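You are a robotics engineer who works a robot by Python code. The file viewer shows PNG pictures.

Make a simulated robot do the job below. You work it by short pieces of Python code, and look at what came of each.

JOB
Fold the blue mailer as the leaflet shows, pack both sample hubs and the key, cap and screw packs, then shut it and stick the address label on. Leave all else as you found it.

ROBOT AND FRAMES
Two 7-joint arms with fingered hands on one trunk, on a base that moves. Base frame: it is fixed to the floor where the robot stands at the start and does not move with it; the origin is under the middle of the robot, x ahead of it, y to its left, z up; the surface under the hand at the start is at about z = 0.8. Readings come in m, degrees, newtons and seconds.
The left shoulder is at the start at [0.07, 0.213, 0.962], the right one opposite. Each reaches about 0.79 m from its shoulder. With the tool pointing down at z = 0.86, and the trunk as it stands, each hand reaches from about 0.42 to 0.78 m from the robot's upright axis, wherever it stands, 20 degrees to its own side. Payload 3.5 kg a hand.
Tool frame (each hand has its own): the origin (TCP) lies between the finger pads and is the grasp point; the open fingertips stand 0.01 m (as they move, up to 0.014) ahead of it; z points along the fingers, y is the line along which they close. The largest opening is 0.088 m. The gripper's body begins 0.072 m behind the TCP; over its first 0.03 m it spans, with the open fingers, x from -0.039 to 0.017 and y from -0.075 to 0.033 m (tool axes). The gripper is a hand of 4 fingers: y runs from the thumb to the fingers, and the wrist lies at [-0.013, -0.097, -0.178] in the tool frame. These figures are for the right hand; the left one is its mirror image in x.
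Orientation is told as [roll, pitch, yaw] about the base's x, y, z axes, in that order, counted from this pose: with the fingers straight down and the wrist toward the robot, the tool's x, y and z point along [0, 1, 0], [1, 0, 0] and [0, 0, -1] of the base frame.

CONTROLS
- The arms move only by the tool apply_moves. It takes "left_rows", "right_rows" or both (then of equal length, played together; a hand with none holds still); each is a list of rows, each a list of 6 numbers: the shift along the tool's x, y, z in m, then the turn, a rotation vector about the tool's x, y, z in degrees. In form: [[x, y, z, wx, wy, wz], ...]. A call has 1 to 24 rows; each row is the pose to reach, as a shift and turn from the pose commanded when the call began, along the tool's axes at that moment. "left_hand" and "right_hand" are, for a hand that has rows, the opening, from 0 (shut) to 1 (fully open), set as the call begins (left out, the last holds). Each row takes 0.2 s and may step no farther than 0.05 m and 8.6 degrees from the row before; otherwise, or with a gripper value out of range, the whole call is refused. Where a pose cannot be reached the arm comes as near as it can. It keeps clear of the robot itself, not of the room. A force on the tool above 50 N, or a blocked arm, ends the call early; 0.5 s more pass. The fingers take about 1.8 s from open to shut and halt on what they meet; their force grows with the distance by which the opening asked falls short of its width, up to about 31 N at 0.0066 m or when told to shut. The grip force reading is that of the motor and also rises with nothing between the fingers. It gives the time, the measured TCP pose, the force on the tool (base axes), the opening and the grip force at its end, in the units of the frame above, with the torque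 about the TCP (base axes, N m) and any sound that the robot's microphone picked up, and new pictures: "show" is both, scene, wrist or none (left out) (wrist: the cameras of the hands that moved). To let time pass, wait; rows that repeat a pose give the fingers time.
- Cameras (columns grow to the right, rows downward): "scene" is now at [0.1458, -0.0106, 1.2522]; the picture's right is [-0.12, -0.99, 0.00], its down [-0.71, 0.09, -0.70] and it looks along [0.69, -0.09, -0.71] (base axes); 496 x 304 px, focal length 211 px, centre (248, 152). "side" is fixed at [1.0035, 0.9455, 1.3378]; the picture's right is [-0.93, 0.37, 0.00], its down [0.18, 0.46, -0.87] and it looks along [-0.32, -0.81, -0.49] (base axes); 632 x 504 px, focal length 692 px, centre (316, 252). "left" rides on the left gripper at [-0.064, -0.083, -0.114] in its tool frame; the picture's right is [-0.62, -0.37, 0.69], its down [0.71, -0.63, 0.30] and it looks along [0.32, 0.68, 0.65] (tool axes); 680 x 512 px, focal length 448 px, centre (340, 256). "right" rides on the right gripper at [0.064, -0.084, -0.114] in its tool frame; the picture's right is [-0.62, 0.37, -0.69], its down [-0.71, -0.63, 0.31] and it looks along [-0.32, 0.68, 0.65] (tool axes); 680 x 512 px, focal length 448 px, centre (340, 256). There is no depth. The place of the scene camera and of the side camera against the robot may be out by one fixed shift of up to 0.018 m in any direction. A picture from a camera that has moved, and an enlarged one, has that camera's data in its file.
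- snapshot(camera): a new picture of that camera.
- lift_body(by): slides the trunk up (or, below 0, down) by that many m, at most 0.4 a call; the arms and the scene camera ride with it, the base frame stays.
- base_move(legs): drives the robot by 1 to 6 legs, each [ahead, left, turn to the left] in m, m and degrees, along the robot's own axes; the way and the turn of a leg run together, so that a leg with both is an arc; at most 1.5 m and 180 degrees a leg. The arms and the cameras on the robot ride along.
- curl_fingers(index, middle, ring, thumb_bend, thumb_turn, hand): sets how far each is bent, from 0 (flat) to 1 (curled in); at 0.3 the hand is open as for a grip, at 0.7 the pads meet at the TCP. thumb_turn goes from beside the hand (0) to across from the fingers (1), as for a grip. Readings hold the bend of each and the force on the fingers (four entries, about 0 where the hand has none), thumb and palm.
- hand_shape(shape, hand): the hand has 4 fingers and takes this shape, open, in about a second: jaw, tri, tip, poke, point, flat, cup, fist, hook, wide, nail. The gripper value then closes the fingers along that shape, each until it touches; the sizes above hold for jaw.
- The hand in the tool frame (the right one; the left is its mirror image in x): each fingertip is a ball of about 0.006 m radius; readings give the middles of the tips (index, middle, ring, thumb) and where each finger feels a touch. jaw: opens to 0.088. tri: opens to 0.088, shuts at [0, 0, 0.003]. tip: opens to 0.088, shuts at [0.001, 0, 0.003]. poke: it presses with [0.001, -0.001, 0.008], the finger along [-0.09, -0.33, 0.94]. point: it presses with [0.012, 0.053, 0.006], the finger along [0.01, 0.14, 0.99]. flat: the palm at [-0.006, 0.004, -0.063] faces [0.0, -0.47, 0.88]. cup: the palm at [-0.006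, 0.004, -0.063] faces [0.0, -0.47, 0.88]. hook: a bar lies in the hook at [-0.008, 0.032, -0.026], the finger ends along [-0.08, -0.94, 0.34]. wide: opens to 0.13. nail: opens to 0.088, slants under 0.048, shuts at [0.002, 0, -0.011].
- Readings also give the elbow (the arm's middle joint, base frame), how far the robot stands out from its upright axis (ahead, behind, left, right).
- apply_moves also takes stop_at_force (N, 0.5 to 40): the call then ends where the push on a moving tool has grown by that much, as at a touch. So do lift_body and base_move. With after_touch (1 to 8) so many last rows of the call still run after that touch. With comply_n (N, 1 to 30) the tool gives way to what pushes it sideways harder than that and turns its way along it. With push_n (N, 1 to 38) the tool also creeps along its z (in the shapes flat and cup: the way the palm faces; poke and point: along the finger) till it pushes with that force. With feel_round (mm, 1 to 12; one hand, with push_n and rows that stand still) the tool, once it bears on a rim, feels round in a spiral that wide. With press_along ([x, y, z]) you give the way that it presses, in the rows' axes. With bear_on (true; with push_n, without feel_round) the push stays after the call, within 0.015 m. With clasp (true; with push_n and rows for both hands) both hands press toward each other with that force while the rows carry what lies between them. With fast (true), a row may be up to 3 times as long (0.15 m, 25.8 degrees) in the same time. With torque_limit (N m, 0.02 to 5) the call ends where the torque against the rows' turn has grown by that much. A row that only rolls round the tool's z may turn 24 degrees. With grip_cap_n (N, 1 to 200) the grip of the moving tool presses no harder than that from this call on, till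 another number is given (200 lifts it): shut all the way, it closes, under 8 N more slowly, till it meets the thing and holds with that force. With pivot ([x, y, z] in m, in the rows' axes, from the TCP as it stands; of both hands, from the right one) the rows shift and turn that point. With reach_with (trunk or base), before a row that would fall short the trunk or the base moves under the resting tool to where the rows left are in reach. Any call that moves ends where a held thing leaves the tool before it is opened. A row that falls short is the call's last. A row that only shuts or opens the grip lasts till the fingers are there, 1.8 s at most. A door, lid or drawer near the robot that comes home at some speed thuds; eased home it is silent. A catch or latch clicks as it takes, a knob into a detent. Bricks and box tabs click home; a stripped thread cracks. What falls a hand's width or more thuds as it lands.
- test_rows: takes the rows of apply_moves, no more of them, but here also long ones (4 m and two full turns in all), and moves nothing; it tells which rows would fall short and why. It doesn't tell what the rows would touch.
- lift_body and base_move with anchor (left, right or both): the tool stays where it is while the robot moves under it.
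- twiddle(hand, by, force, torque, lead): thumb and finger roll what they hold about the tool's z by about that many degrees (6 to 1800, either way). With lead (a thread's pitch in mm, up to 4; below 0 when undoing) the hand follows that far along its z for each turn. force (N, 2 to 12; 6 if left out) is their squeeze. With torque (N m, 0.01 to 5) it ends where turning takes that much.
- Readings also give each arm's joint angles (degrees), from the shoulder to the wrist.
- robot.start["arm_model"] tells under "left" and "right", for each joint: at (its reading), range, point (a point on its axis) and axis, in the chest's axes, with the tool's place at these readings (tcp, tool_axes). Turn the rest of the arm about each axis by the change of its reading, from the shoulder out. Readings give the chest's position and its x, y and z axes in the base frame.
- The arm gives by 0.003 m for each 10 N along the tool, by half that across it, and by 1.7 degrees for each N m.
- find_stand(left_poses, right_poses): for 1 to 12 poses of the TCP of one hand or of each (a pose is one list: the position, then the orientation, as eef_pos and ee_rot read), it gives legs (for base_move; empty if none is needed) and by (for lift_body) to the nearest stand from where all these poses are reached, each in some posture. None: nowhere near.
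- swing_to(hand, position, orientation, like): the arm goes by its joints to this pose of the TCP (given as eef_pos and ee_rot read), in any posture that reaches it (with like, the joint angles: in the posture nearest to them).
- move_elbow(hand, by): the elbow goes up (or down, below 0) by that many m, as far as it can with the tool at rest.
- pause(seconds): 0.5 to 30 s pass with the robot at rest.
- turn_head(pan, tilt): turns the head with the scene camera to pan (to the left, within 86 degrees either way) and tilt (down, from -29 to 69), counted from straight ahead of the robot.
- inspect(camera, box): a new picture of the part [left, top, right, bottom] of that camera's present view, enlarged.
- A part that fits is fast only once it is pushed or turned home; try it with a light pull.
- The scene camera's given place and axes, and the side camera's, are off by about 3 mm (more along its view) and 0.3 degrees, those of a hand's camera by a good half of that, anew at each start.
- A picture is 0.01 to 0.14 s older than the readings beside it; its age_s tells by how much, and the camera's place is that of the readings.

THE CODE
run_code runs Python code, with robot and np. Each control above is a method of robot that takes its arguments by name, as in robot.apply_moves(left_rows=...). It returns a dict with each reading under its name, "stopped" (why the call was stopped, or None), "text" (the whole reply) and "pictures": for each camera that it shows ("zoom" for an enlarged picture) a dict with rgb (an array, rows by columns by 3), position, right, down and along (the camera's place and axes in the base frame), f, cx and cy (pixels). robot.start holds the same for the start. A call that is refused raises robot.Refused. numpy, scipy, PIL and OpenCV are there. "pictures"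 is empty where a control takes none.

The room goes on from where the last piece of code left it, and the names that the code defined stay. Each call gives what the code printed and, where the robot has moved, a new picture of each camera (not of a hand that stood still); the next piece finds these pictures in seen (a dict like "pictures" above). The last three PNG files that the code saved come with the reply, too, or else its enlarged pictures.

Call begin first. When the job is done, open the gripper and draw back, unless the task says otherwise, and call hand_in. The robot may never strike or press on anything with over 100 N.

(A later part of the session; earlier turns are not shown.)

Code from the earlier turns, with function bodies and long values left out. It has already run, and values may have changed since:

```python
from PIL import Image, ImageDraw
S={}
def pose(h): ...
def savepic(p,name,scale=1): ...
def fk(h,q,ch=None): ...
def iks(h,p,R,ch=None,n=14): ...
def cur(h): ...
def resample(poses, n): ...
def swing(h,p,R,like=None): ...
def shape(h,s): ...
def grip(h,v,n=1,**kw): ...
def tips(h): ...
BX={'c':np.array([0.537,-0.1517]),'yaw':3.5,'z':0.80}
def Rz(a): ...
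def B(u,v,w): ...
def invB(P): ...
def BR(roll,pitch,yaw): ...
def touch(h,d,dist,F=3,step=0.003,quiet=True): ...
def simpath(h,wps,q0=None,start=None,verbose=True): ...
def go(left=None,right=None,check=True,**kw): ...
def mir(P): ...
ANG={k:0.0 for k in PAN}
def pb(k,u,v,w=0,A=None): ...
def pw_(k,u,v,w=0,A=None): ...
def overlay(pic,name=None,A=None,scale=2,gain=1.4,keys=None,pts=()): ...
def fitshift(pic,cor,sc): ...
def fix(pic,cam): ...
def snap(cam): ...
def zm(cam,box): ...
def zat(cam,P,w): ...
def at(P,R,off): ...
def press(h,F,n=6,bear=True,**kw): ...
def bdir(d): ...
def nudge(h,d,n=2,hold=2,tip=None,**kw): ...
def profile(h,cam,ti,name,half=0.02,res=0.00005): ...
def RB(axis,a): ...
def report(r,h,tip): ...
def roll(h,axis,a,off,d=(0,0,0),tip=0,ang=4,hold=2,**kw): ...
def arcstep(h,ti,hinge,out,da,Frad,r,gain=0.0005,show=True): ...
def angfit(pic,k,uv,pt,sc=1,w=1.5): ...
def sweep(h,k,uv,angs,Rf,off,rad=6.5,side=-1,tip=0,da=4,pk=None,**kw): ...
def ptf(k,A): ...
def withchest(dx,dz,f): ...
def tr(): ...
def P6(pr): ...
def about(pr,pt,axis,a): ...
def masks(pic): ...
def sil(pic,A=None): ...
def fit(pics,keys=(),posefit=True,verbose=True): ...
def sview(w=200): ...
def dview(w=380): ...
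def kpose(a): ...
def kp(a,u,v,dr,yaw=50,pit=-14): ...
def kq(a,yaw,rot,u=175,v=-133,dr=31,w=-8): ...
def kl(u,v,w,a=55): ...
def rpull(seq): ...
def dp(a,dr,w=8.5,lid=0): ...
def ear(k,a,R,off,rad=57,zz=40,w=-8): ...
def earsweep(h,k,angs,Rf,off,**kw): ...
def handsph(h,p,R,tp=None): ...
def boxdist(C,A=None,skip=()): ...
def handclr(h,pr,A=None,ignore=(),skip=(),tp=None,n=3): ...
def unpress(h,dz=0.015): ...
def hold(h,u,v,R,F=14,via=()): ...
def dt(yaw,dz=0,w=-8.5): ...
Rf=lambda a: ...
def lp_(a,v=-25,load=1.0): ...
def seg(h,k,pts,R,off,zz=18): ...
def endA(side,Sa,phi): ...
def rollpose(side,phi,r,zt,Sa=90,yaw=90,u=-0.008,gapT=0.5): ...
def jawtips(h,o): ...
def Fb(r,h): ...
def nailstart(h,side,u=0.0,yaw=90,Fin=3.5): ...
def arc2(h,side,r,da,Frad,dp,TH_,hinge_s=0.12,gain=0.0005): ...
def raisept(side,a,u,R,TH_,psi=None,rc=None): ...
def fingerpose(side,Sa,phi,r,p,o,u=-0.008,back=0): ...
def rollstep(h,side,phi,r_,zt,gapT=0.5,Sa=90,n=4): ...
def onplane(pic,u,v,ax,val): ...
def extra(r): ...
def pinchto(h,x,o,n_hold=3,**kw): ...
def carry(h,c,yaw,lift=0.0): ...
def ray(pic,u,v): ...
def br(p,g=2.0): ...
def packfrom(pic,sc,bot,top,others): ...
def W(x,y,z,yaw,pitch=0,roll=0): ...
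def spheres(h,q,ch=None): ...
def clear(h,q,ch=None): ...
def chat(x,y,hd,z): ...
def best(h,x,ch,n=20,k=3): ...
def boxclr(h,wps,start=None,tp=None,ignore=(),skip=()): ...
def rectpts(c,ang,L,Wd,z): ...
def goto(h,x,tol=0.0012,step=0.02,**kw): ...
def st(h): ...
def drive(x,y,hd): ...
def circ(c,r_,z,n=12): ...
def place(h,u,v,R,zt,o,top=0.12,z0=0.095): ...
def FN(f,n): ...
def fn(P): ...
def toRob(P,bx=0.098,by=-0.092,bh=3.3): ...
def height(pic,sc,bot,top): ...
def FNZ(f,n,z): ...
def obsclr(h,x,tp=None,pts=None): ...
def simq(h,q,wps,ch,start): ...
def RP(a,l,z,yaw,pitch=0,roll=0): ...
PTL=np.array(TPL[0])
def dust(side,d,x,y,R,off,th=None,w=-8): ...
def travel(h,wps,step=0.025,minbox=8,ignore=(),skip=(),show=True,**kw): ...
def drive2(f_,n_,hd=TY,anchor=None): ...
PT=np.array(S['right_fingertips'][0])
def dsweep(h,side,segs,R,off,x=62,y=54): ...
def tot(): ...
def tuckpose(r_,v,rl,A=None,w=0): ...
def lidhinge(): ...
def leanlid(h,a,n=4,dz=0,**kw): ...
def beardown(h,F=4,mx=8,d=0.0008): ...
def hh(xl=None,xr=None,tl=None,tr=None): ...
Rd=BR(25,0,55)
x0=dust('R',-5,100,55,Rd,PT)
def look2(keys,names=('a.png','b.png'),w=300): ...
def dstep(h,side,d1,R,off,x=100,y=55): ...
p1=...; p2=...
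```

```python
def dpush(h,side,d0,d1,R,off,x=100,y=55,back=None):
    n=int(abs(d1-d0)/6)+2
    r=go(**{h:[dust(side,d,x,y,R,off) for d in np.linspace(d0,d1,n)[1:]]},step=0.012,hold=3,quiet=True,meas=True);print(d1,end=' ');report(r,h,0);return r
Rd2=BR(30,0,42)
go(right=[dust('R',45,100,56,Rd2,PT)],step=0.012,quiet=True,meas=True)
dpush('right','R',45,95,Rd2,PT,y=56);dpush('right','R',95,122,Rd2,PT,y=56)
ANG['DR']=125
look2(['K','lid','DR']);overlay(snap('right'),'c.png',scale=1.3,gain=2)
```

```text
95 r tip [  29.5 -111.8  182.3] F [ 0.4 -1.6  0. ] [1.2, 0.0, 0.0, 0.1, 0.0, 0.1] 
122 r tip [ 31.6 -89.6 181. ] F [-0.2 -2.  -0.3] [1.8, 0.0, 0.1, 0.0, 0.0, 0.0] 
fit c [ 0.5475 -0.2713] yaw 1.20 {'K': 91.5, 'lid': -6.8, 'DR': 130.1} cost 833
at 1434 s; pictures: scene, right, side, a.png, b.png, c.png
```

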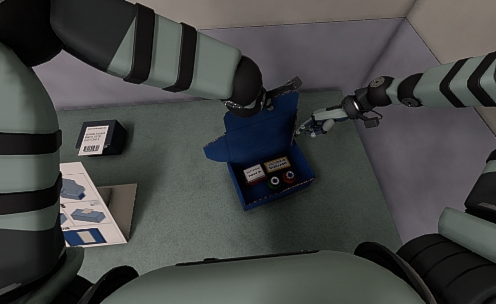

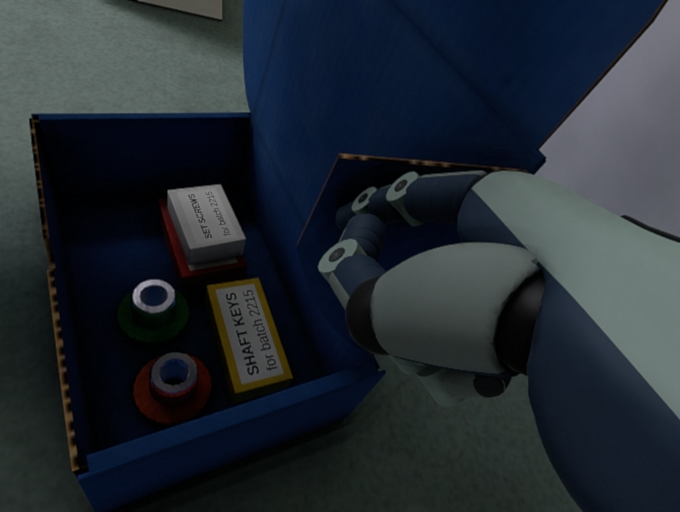

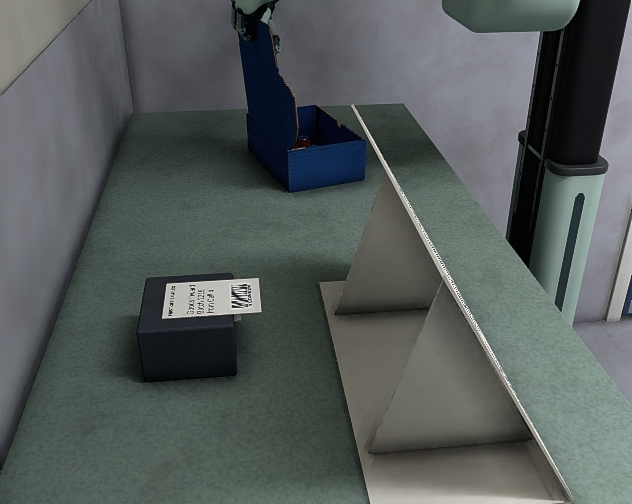

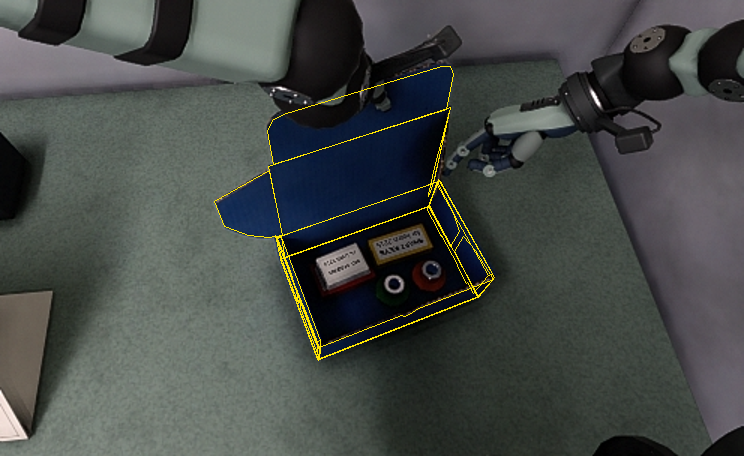

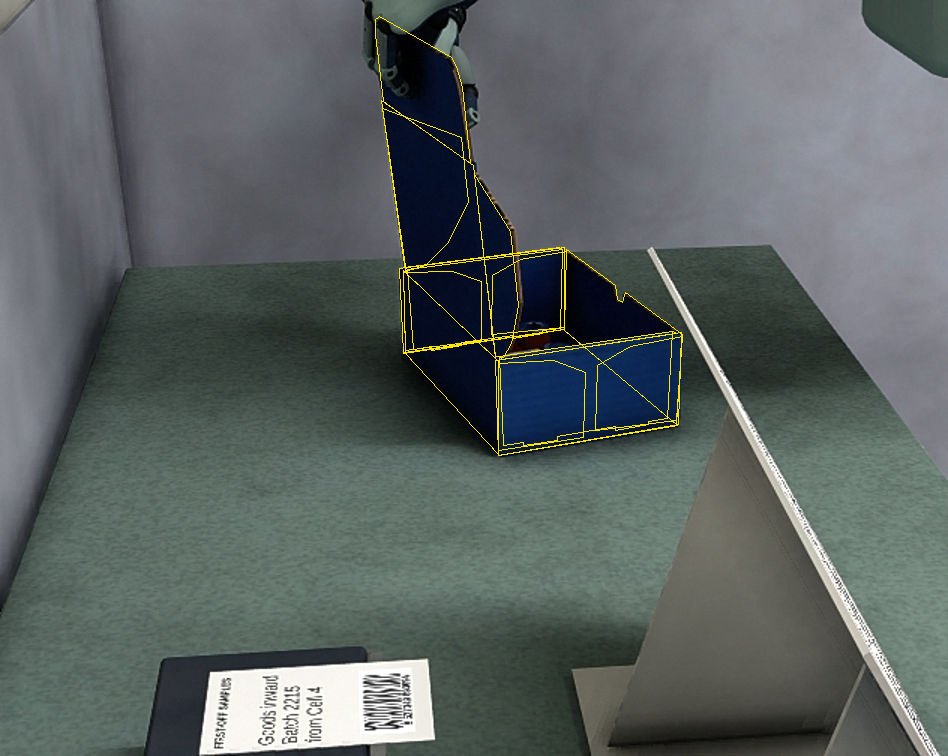

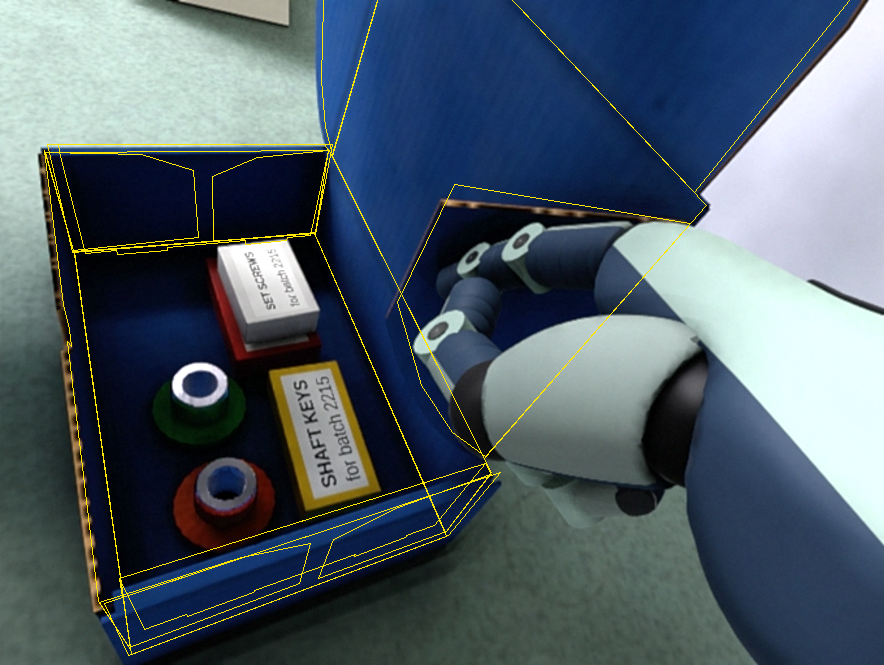

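```python
ANG['lid']=-6
dpush('right','R',122,127,Rd2,PT,y=56)
dpush('right','R',127,65,Rd2,PT,y=56)
ANG['DR']=90
look2(['K','lid','DR'])
def flapview(cam,side,ds,name,gain=2,scale=1.5):
    p=snap(cam);sg=-1 if side=='R' else 1
    pts=[pw_('D'+side,uu,sg*177,0,{'D'+side:d}) for d in ds for uu in (272.5,218)]
    overlay(p,name,scale=scale,gain=gain,pts=pts,keys=['lid','PR','PL','K']);return p
flapview('right','R',(80,90,100),'c.png');
```

```text
127 r tip [ 34.  -83.3 184.1] F [-1.1 -1.6 -0.8] [2.0, 0.0, 0.0, 0.0, 0.0, 0.1] 
65 r tip [  35.5 -140.3  185.3] F [-0.  -0.   0.1] [0.0, 0.0, 0.0, 0.0, 0.0, 0.1] 
fit c [ 0.5485 -0.2711] yaw 1.35 {'K': 92.4, 'lid': -7.4, 'DR': 93.6} cost 839
at 1438 s; pictures: scene, right, side, a.png, b.png, c.png
```

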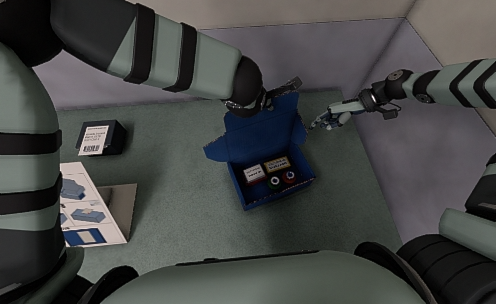

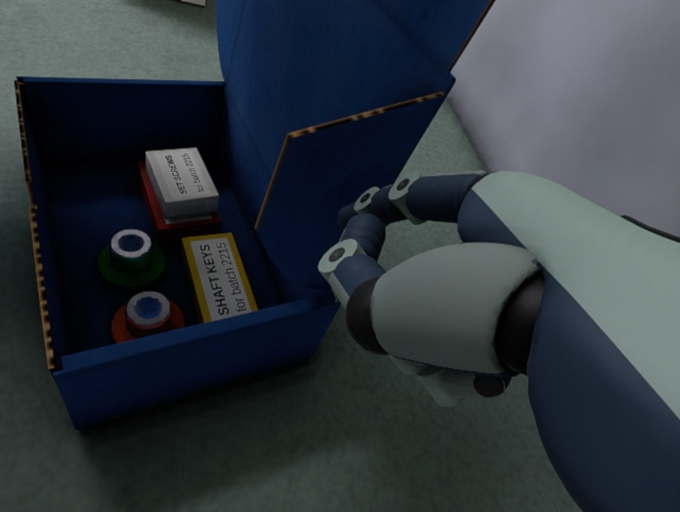

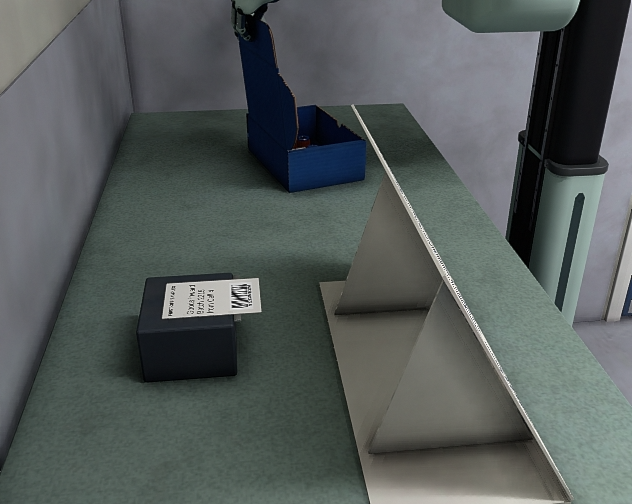

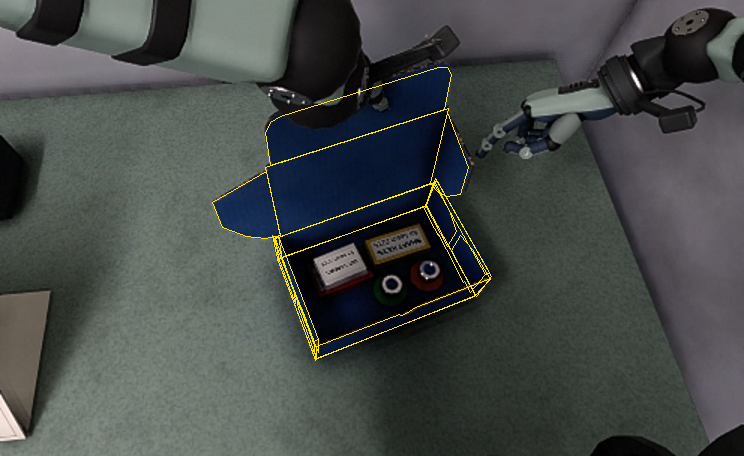

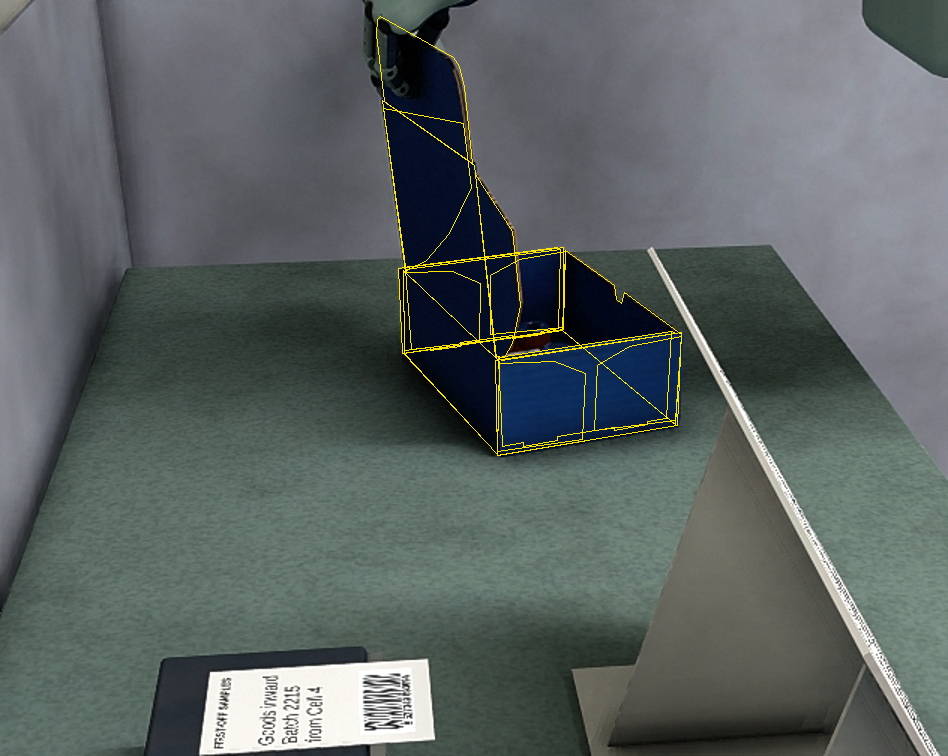

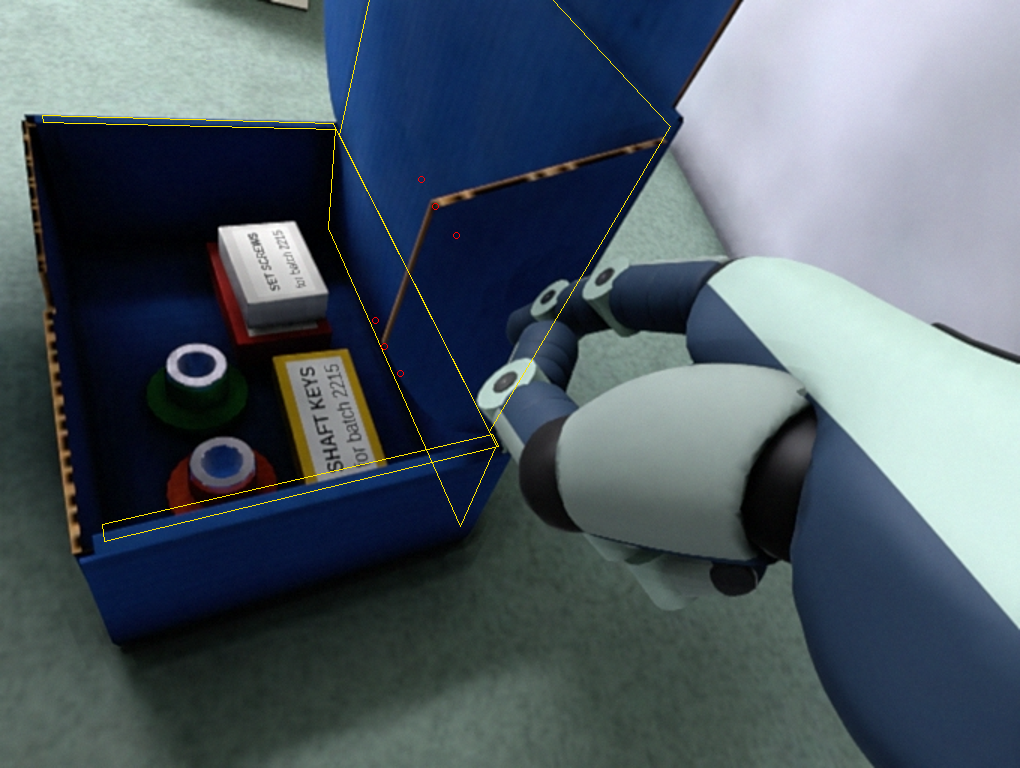

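```python
ANG['DR']=91
travel('right',[(pose('right')[0]+bdir([0,-0.03,0.03]),Rd2),(B(0.02,-0.19,0.33),BR(30,0,20))],minbox=4)
r=nudge('left',[0,0,0.0015],n=1,hold=2)
grip('left',0.7,n=8)
p,R=pose('left')
travel('left',[(p+bdir([0,0.015,0.06]),R),(B(0.09,0.15,0.34),BR(-30,0,-30))],minbox=-5)
shape('left','point');shape('right','jaw');grip('right',0.7,n=3)
look2(['K','lid','T']);
RdL=BR(-25,0,-55)
w=[dust('L',d,100,55,RdL,PTL) for d in (-15,30,60,90,128)];simpath('left',w)
x=tuckpose(44,15,30);up=(x[0]+bdir([0,-0.012,0.055]),x[1]);simpath('right',[up,x]);print(boxclr('right',[up,x]))
```

```text
r [ 0.576 -0.459  1.128] [29.7, -0.1, 21.0] q [155.  47.   0. 102.  -6. -46. -45.] {'rwall': 0.079, 'bwall': 0.265, 'leaf': 0.619, 'table': 0.358} gap 0.0806
l tip [ 94.2 -30.9 269.6  85.1 -26.7 268.5] F [-0.2  1.4  4.4] [20.8, 5.6, 4.1, 0.0, 30.6, 0.0] 
l [ 0.641 -0.118  1.136] [-29.8, -0.1, -28.7] q [142.  49.  47. 131.  29.   2. -12.] {'rwall': 0.639, 'bwall': 0.309, 'leaf': 0.222, 'table': 0.368} gap 0.0593
fit c [ 0.5486 -0.2713] yaw 1.24 {'K': 93.3, 'lid': -5.4, 'T': 2.9} cost 329
left sim err 0.000 jointmargin 6 {'rwall': 0.59, 'bwall': 0.313, 'leaf': 0.083, 'table': 0.208} [113.  40.  42. 134.  12.  17. -44.]
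right sim err 0.000 jointmargin 15 {'rwall': 0.083, 'bwall': 0.266, 'leaf': 0.421, 'table': 0.302} [139.  28.  23. 124.  -4.   7. -17.]
(19, 'T', 't1')
at 1453 s; pictures: scene, right, left, side, a.png, b.png
```

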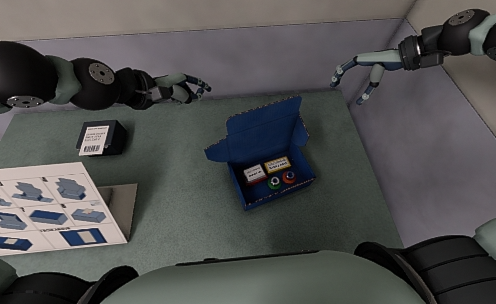

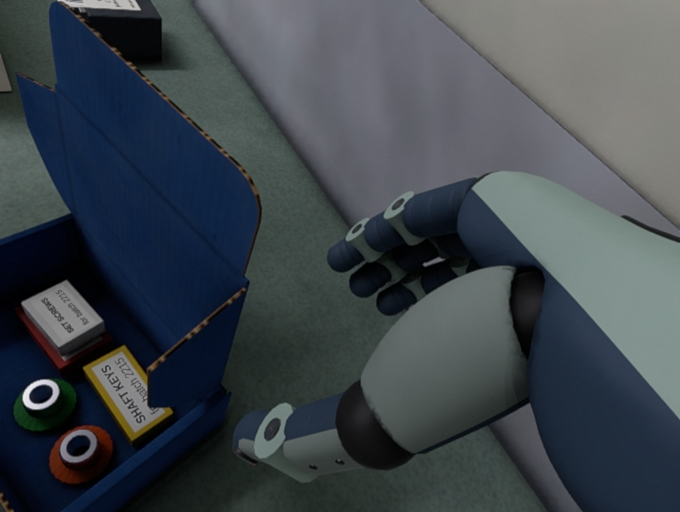

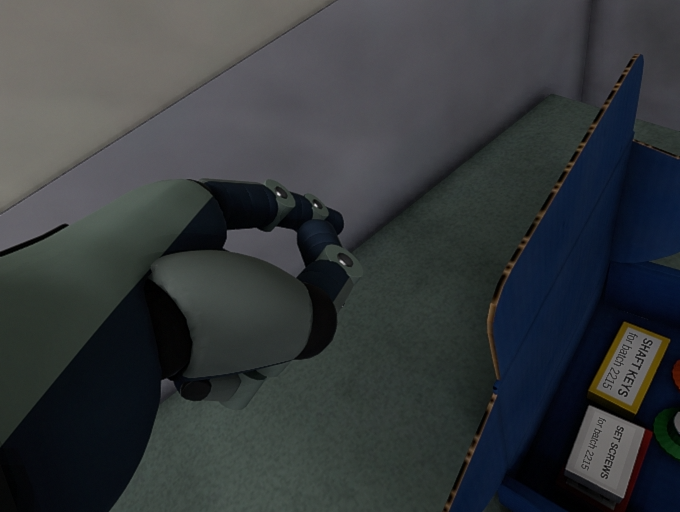

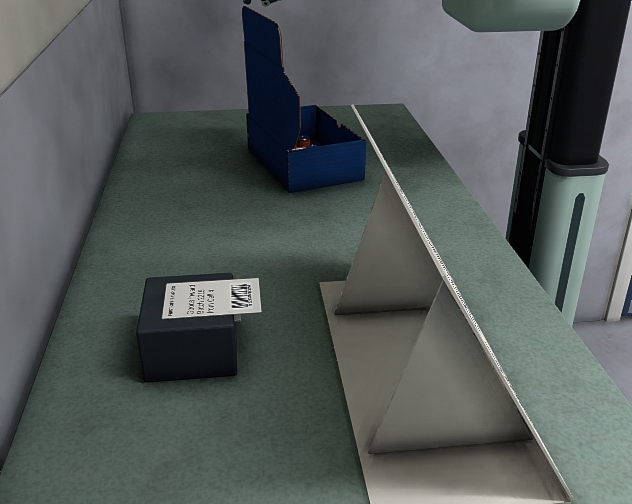

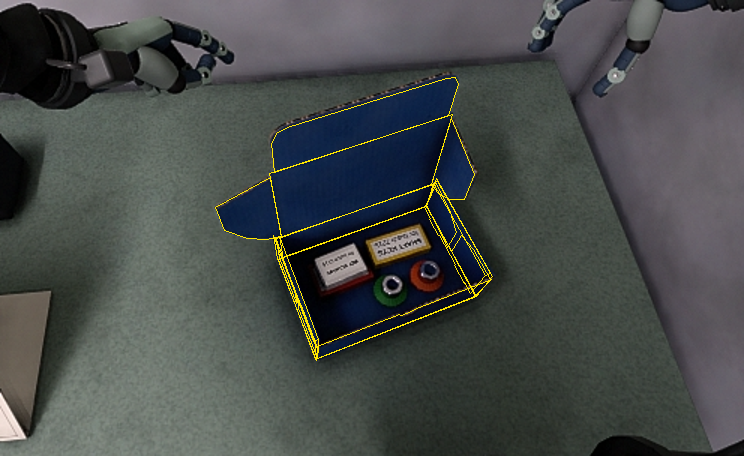

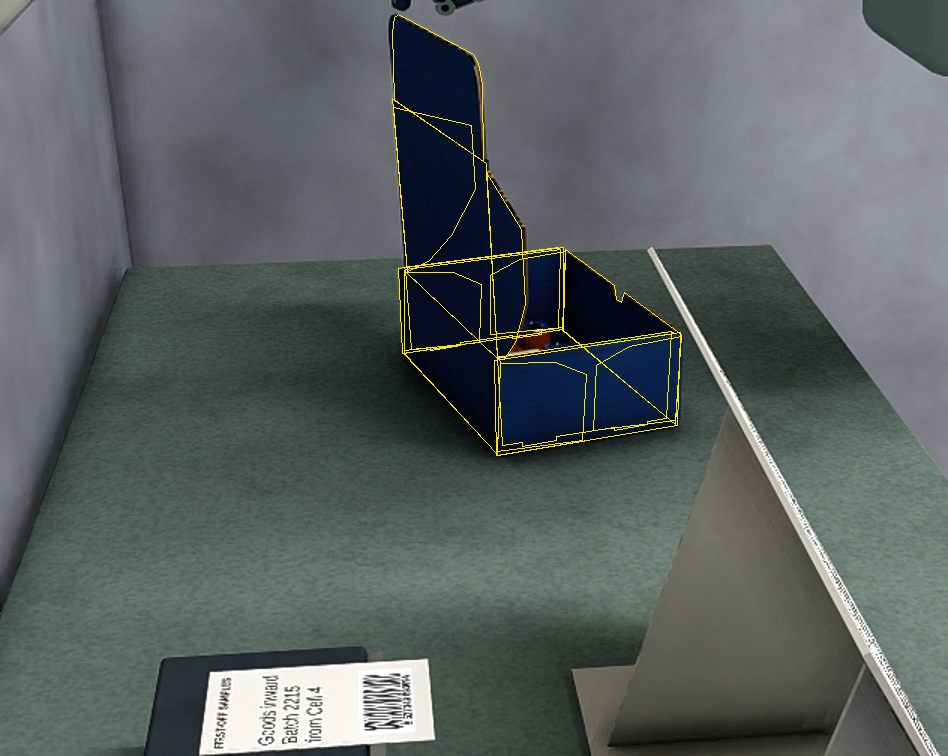

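```python
ANG['T']=1.0
x=tuckpose(46,15,30);up=(x[0]+bdir([0,-0.012,0.055]),x[1])
travel('right',[up,x],minbox=5)
r=grip('right',0.0,n=8);print(S['right_finger forces'],np.round(Fb(r,'right'),1))
beardown('right',5,mx=8,d=0.0006)
r=leanlid('right',-2.5,n=2,dz=-0.0003)
beardown('right',6.5,mx=4,d=0.0005)
look2(['K','lid','T'])
x0=dust('L',-12,100,55,RdL,PTL)
travel('left',[(x0[0]+bdir([0.01,0,0.07]),RdL),x0],minbox=4)
flapview('left','L',(0,),'c.png');
```

```text
r [ 0.629 -0.258  1.074] [29.9, 1.0, 1.1] q [141.  27.  24. 124.  -1.   6. -12.] {'rwall': 0.175, 'bwall': 0.279, 'leaf': 0.422, 'table': 0.304} gap 0.0606
[16.5, 8.3, 5.2, 0.0, 29.7, 0.0] [ 0.1 -0.1  0.2]
[ 0.2 -1.  -0.1] 273.5 | [ 0.7 -1.5  0.9] 273.3 | [ 0.2 -0.8  1.4] 273.3 | [-0.  -0.9  3.5] 273.2 | [ 0.1 -0.   3.8] 273.2 | [ 0.4 -1.   5.2] 273.1 | 
r F [0.3 0.1 5.1] [ 87.8  13.3 272.7] [139.  26.  24. 121.  -1.   2. -10.] []
[0.5 0.4 7.3] 272.9 | 
fit c [ 0.5489 -0.2703] yaw 1.12 {'K': 91.7, 'lid': -4.5, 'T': 1.5} cost 888
l [ 0.624 -0.058  0.975] [-25.1, -0.4, -53.6] q [119.  56.  34. 123.  12.  -5. -61.] {'rwall': 0.687, 'bwall': 0.327, 'leaf': 0.078, 'table': 0.211} gap 0.0003
at 1472 s; pictures: scene, right, left, side, a.png, b.png, c.png
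```

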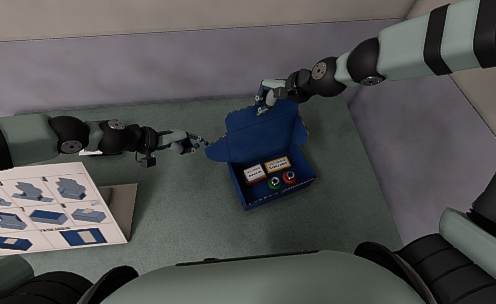

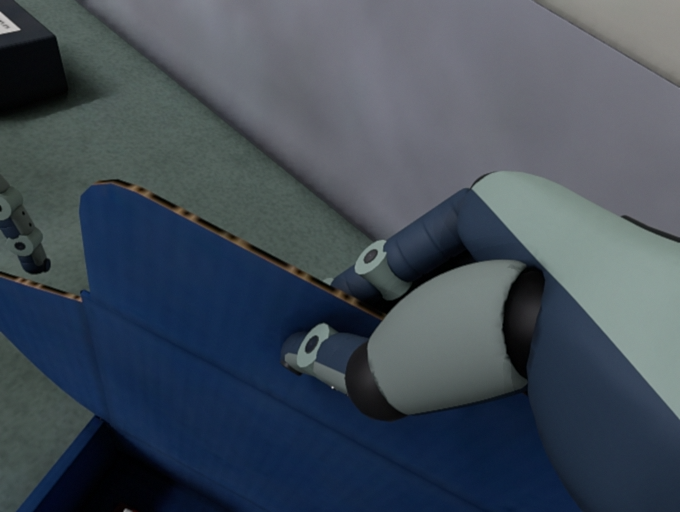

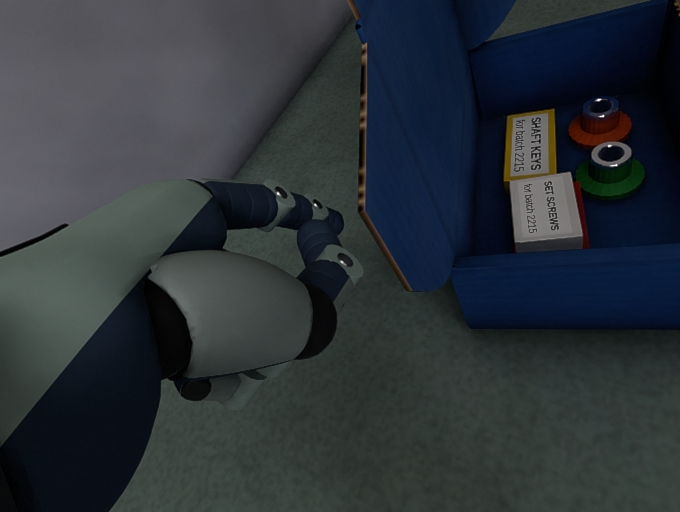

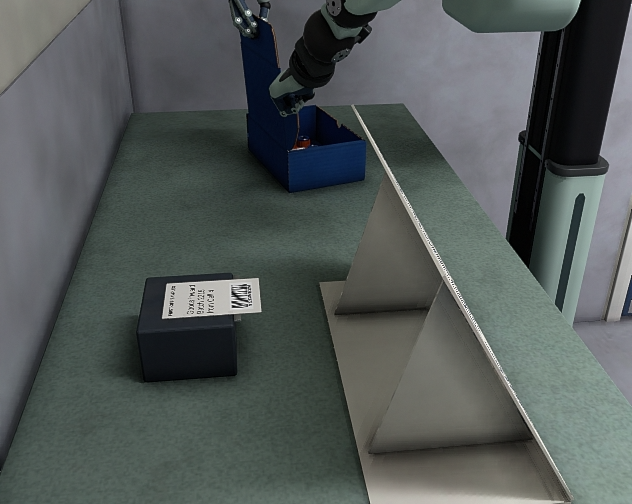

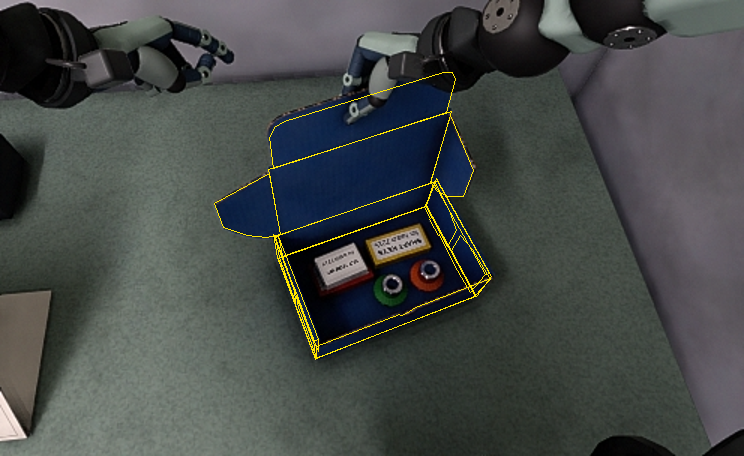

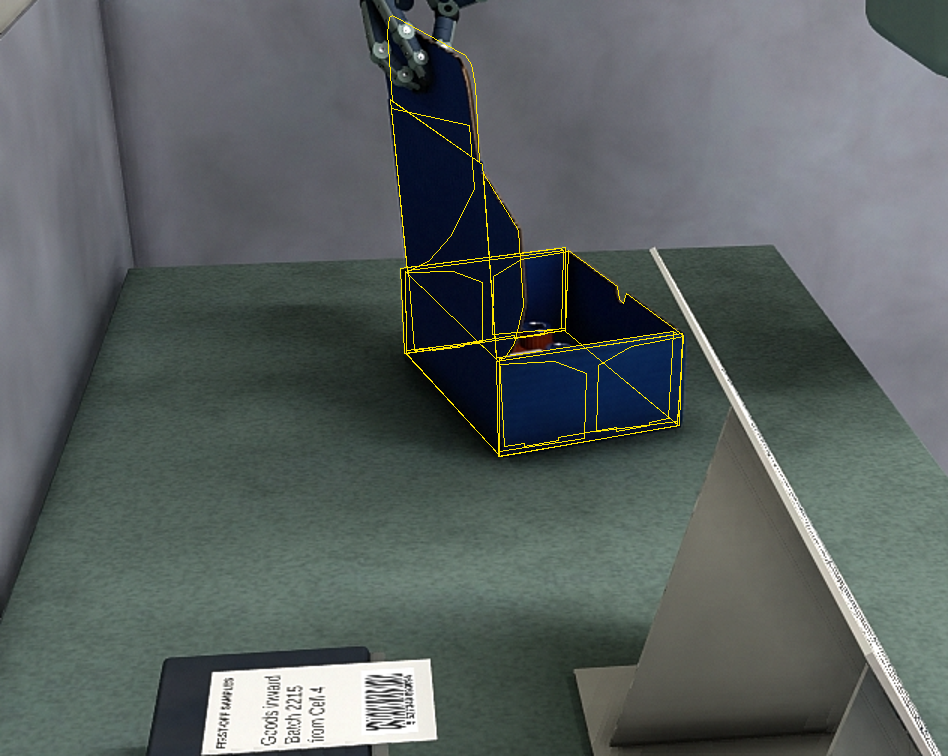

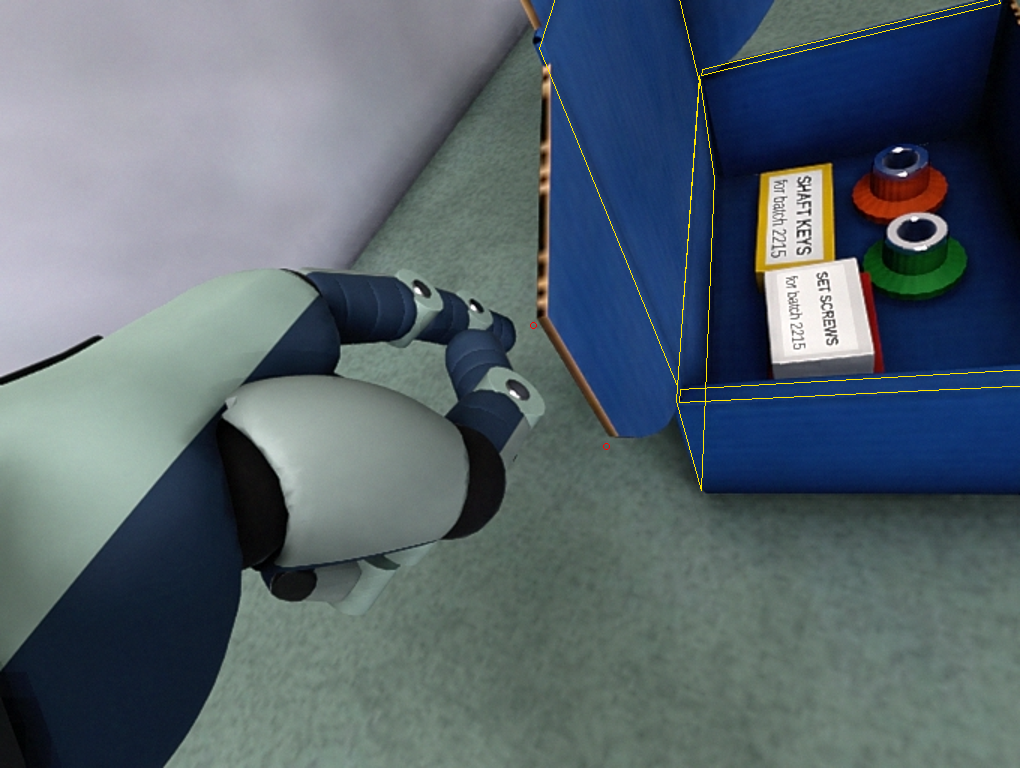

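```python
print(S['left_fingertips'][0],PTL)
d0=-12
for d1 in (25,50,75,95):
    dpush('left','L',d0,d1,RdL,PTL,y=55);d0=d1;ANG['DL']=d1-3
    p1=zat('scene',B(0.03,0,0.1),300);p2=zat('side',B(0.05,0,0.13),400);fit([p1,p2],['K','lid'])
    print('   right F',np.round(np.array(S['right_contact_force'])@Rz(BX['yaw']),1))
overlay(p1,'a.png',scale=1.5);flapview('left','L',(80,90,100),'c.png');
```

```text
[-0.0117, 0.0526, 0.0006] [-0.0112  0.0534 -0.0001]
25 l tip [ 63.  169.7 180.2] F [ 2.1 -0.4 -0.3] [1.9, 0.0, 0.1, 0.0, 0.1, 0.0] 
fit c [ 0.5486 -0.2708] yaw 0.79 {'K': 91.8, 'lid': -5.2} cost 1295
   right F [-0.4 -0.7  8.2]
50 l tip [ 42.  153.5 181.2] F [ 1.4  1.8 -0.8] [2.3, 0.0, 0.0, 0.0, 0.0, 0.1] 
fit c [ 0.5488 -0.2708] yaw 1.06 {'K': 91.8, 'lid': -5.1} cost 1220
   right F [-0.3 -1.6  7.9]
75 l tip [ 27.3 135.3 179.9] F [1.  1.2 0.1] [1.4, 0.1, 0.0, 0.0, 0.0, 0.1] 
fit c [ 0.5488 -0.271 ] yaw 0.96 {'K': 91.9, 'lid': -5.1} cost 1145
   right F [-0.8 -0.5  6.9]
95 l tip [ 21.2 115.6 183.9] F [ 0.5  2.  -0.5] [1.6, 0.0, 0.0, 0.0, 0.1, 0.0] 
fit c [ 0.5487 -0.2708] yaw 0.97 {'K': 92.1, 'lid': -5.3} cost 1076
   right F [0.  0.1 6.8]
at 1480 s; pictures: scene, left, side, a.png, c.png
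```

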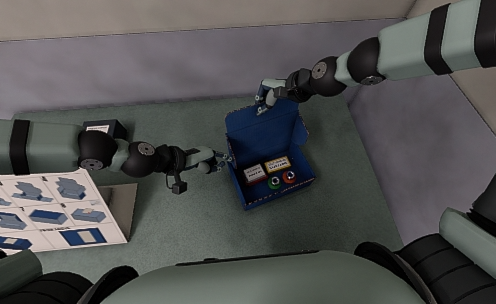

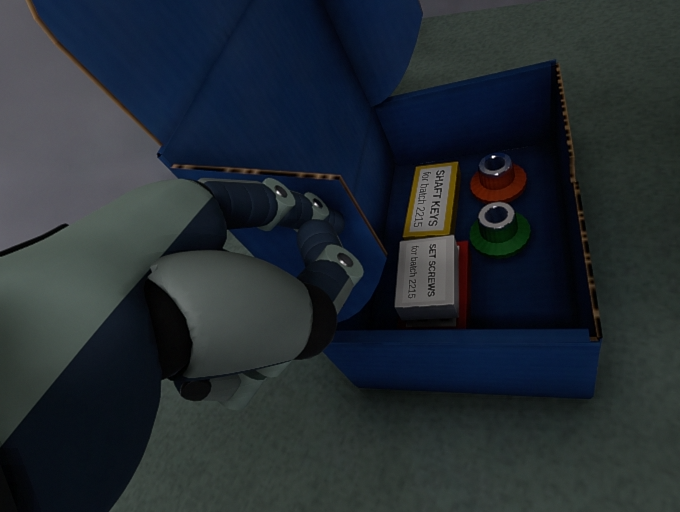

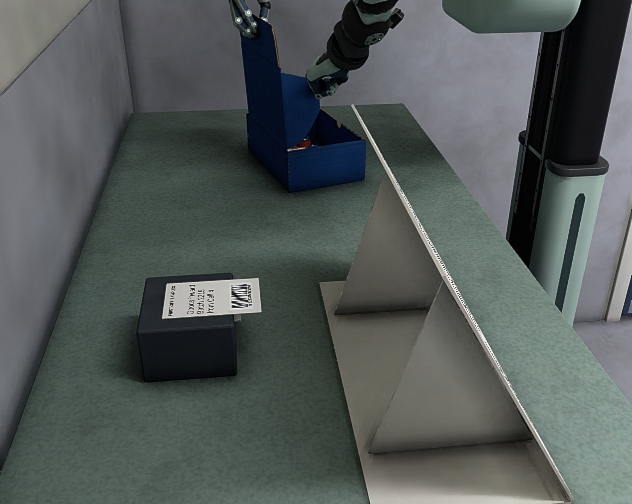

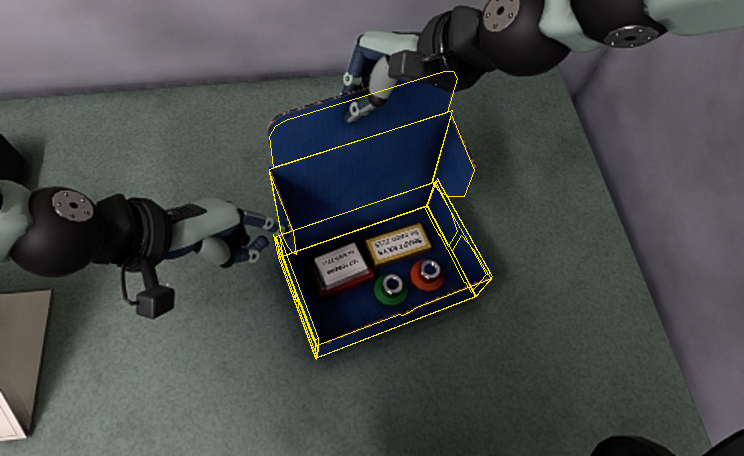

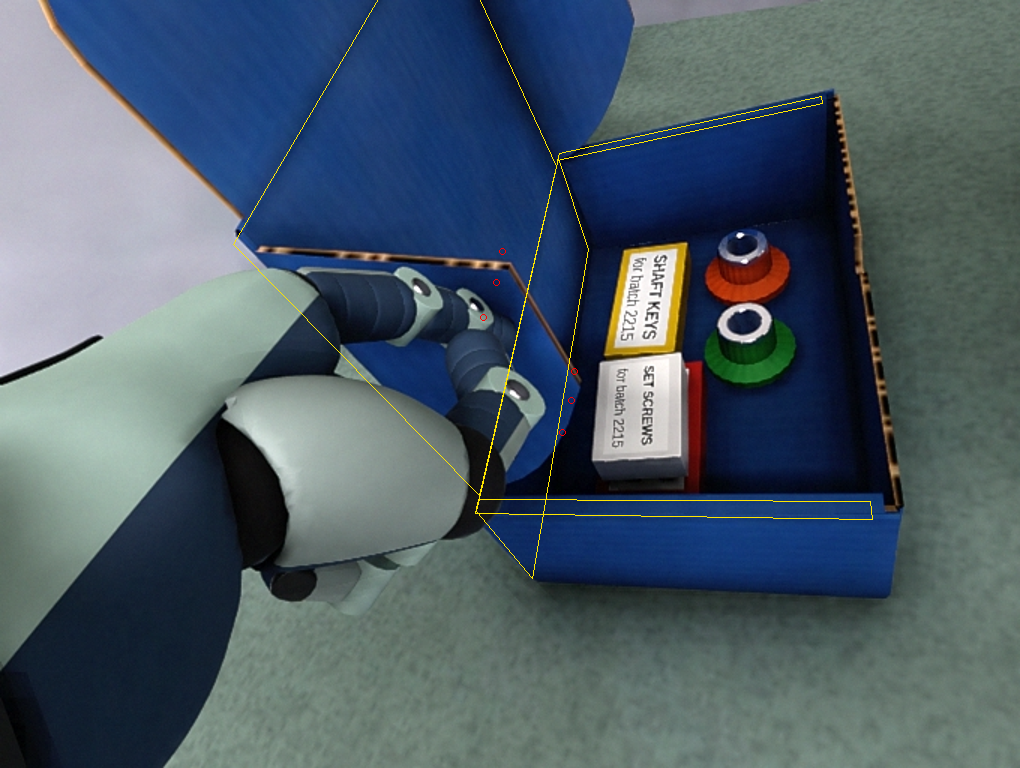

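```python
RdL2=BR(-30,0,-42)
w=[dust('L',d,100,55,RdL2,PTL) for d in (95,110,129)];simpath('left',w);print([hh(xl=x) for x in w])
go(left=[dust('L',95,100,55,RdL2,PTL)],step=0.012,ang=4,quiet=True,meas=True)
dpush('left','L',95,129,RdL2,PTL,y=55)
flapview('left','L',(120,130,140),'b.png');
dpush('left','L',129,65,RdL2,PTL,y=55)
ANG['DL']=90
p1=zat('scene',B(0.03,0,0.1),220);p2=zat('side',B(0.05,0,0.13),400);fit([p1,p2],['K','lid','DL','DR'])
overlay(p1,'a.png',scale=1.8,gain=2);flapview('left','L',(80,90,100),'c.png');
```

```text
left sim err 0.000 jointmargin 2 {'rwall': 0.585, 'bwall': 0.384, 'leaf': 0.129, 'table': 0.207} [111.  41.  42. 138.  10.  29. -33.]
[(130, 'f0', 't3'), (118, 'f0', 't3'), (103, 'f0', 't3')]
129 l tip [ 28.6  83.3 182. ] F [-0.1  1.9  0.4] [1.6, 0.0, 0.1, 0.0, 0.0, 0.1] 
65 l tip [ 35.  141.  179.8] F [-0.1  0.2  0.2] [0.0, 0.0, 0.1, 0.0, 0.0, 0.0] 
fit c [ 0.5487 -0.2713] yaw 0.88 {'K': 91.8, 'lid': -5.3, 'DL': 97.1, 'DR': 93.9} cost 1461
at 1486 s; pictures: scene, left, side, b.png, a.png, c.png
```

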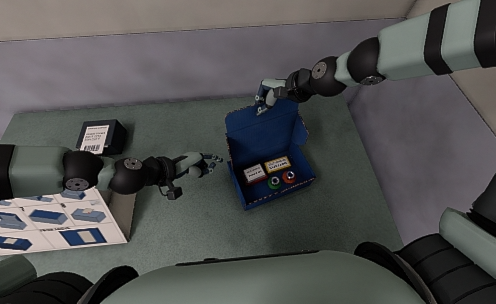

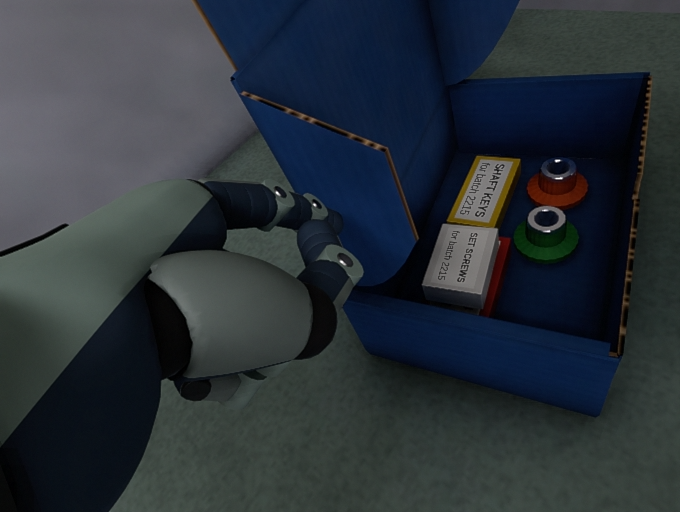

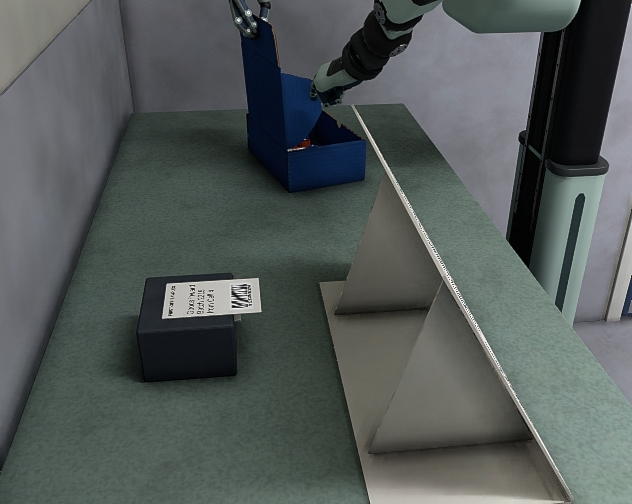

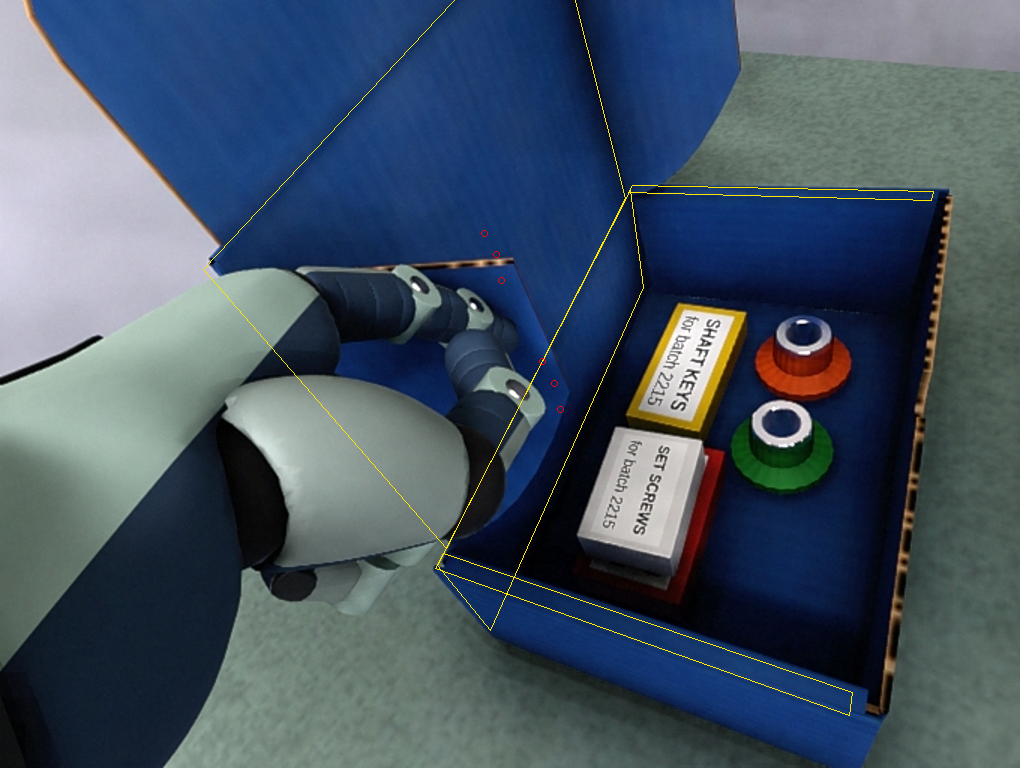

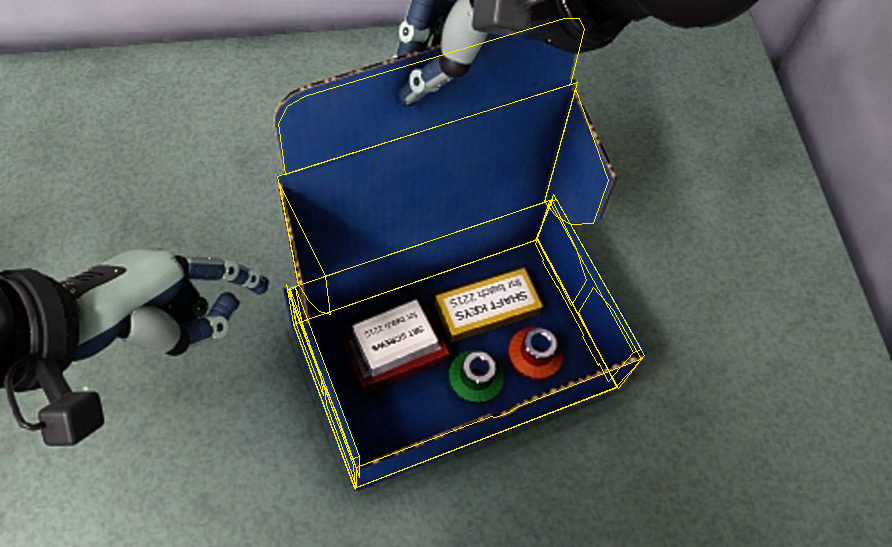

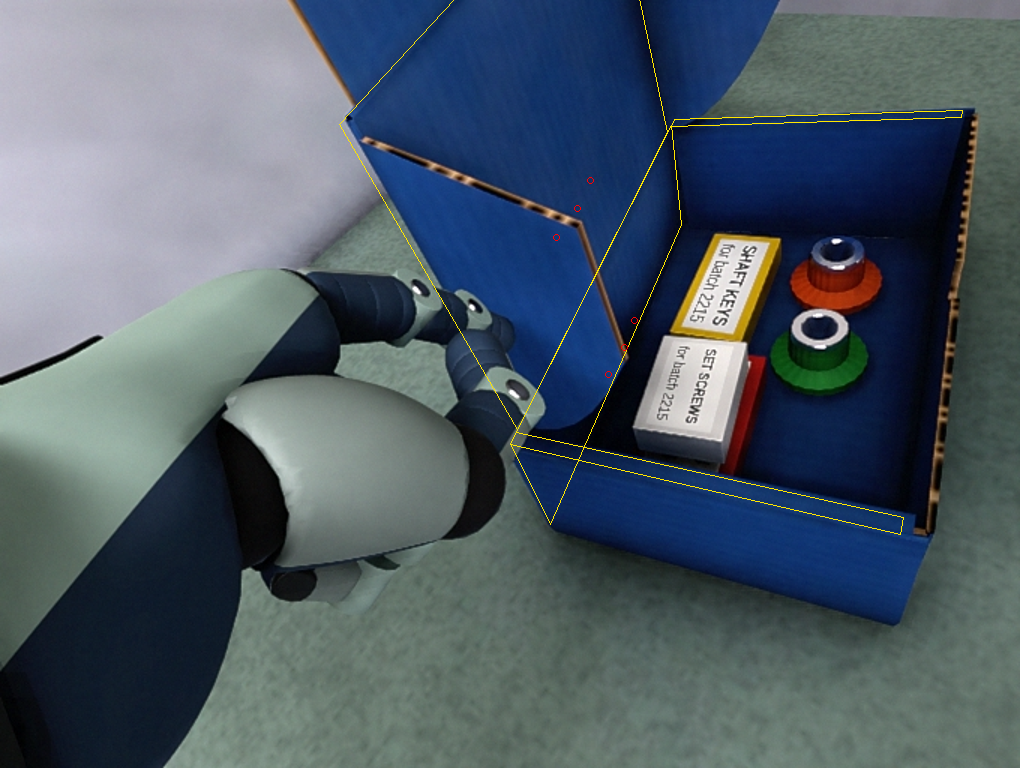

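```python
RdL3=BR(-30,-5,-42)
dpush('left','L',65,135.5,RdL3,PTL,y=55)
dpush('left','L',135.5,65,RdL3,PTL,y=55)
ANG['DL']=91;ANG['DR']=91
flapview('left','L',(80,90,100),'c.png');
p1=zat('scene',B(0.04,0,0.12),130);savepic(p1,'a.png') if False else None
Image.fromarray(np.clip(p1['rgb']*2.2,0,255).astype(np.uint8)).resize((992,608),Image.BICUBIC).save('a.png')
```

```text
135.5 l tip [ 30.   78.5 184.9] F [-1.2  1.1 -0. ] [1.8, 0.0, 0.1, 0.1, 0.0, 0.0] 
65 l tip [ 37.1 144.1 178.3] F [-0.  -0.  -0.3] [0.0, 0.1, 0.1, 0.0, 0.1, 0.0]
at 1492 s; pictures: scene, left, side, c.png, a.png
```

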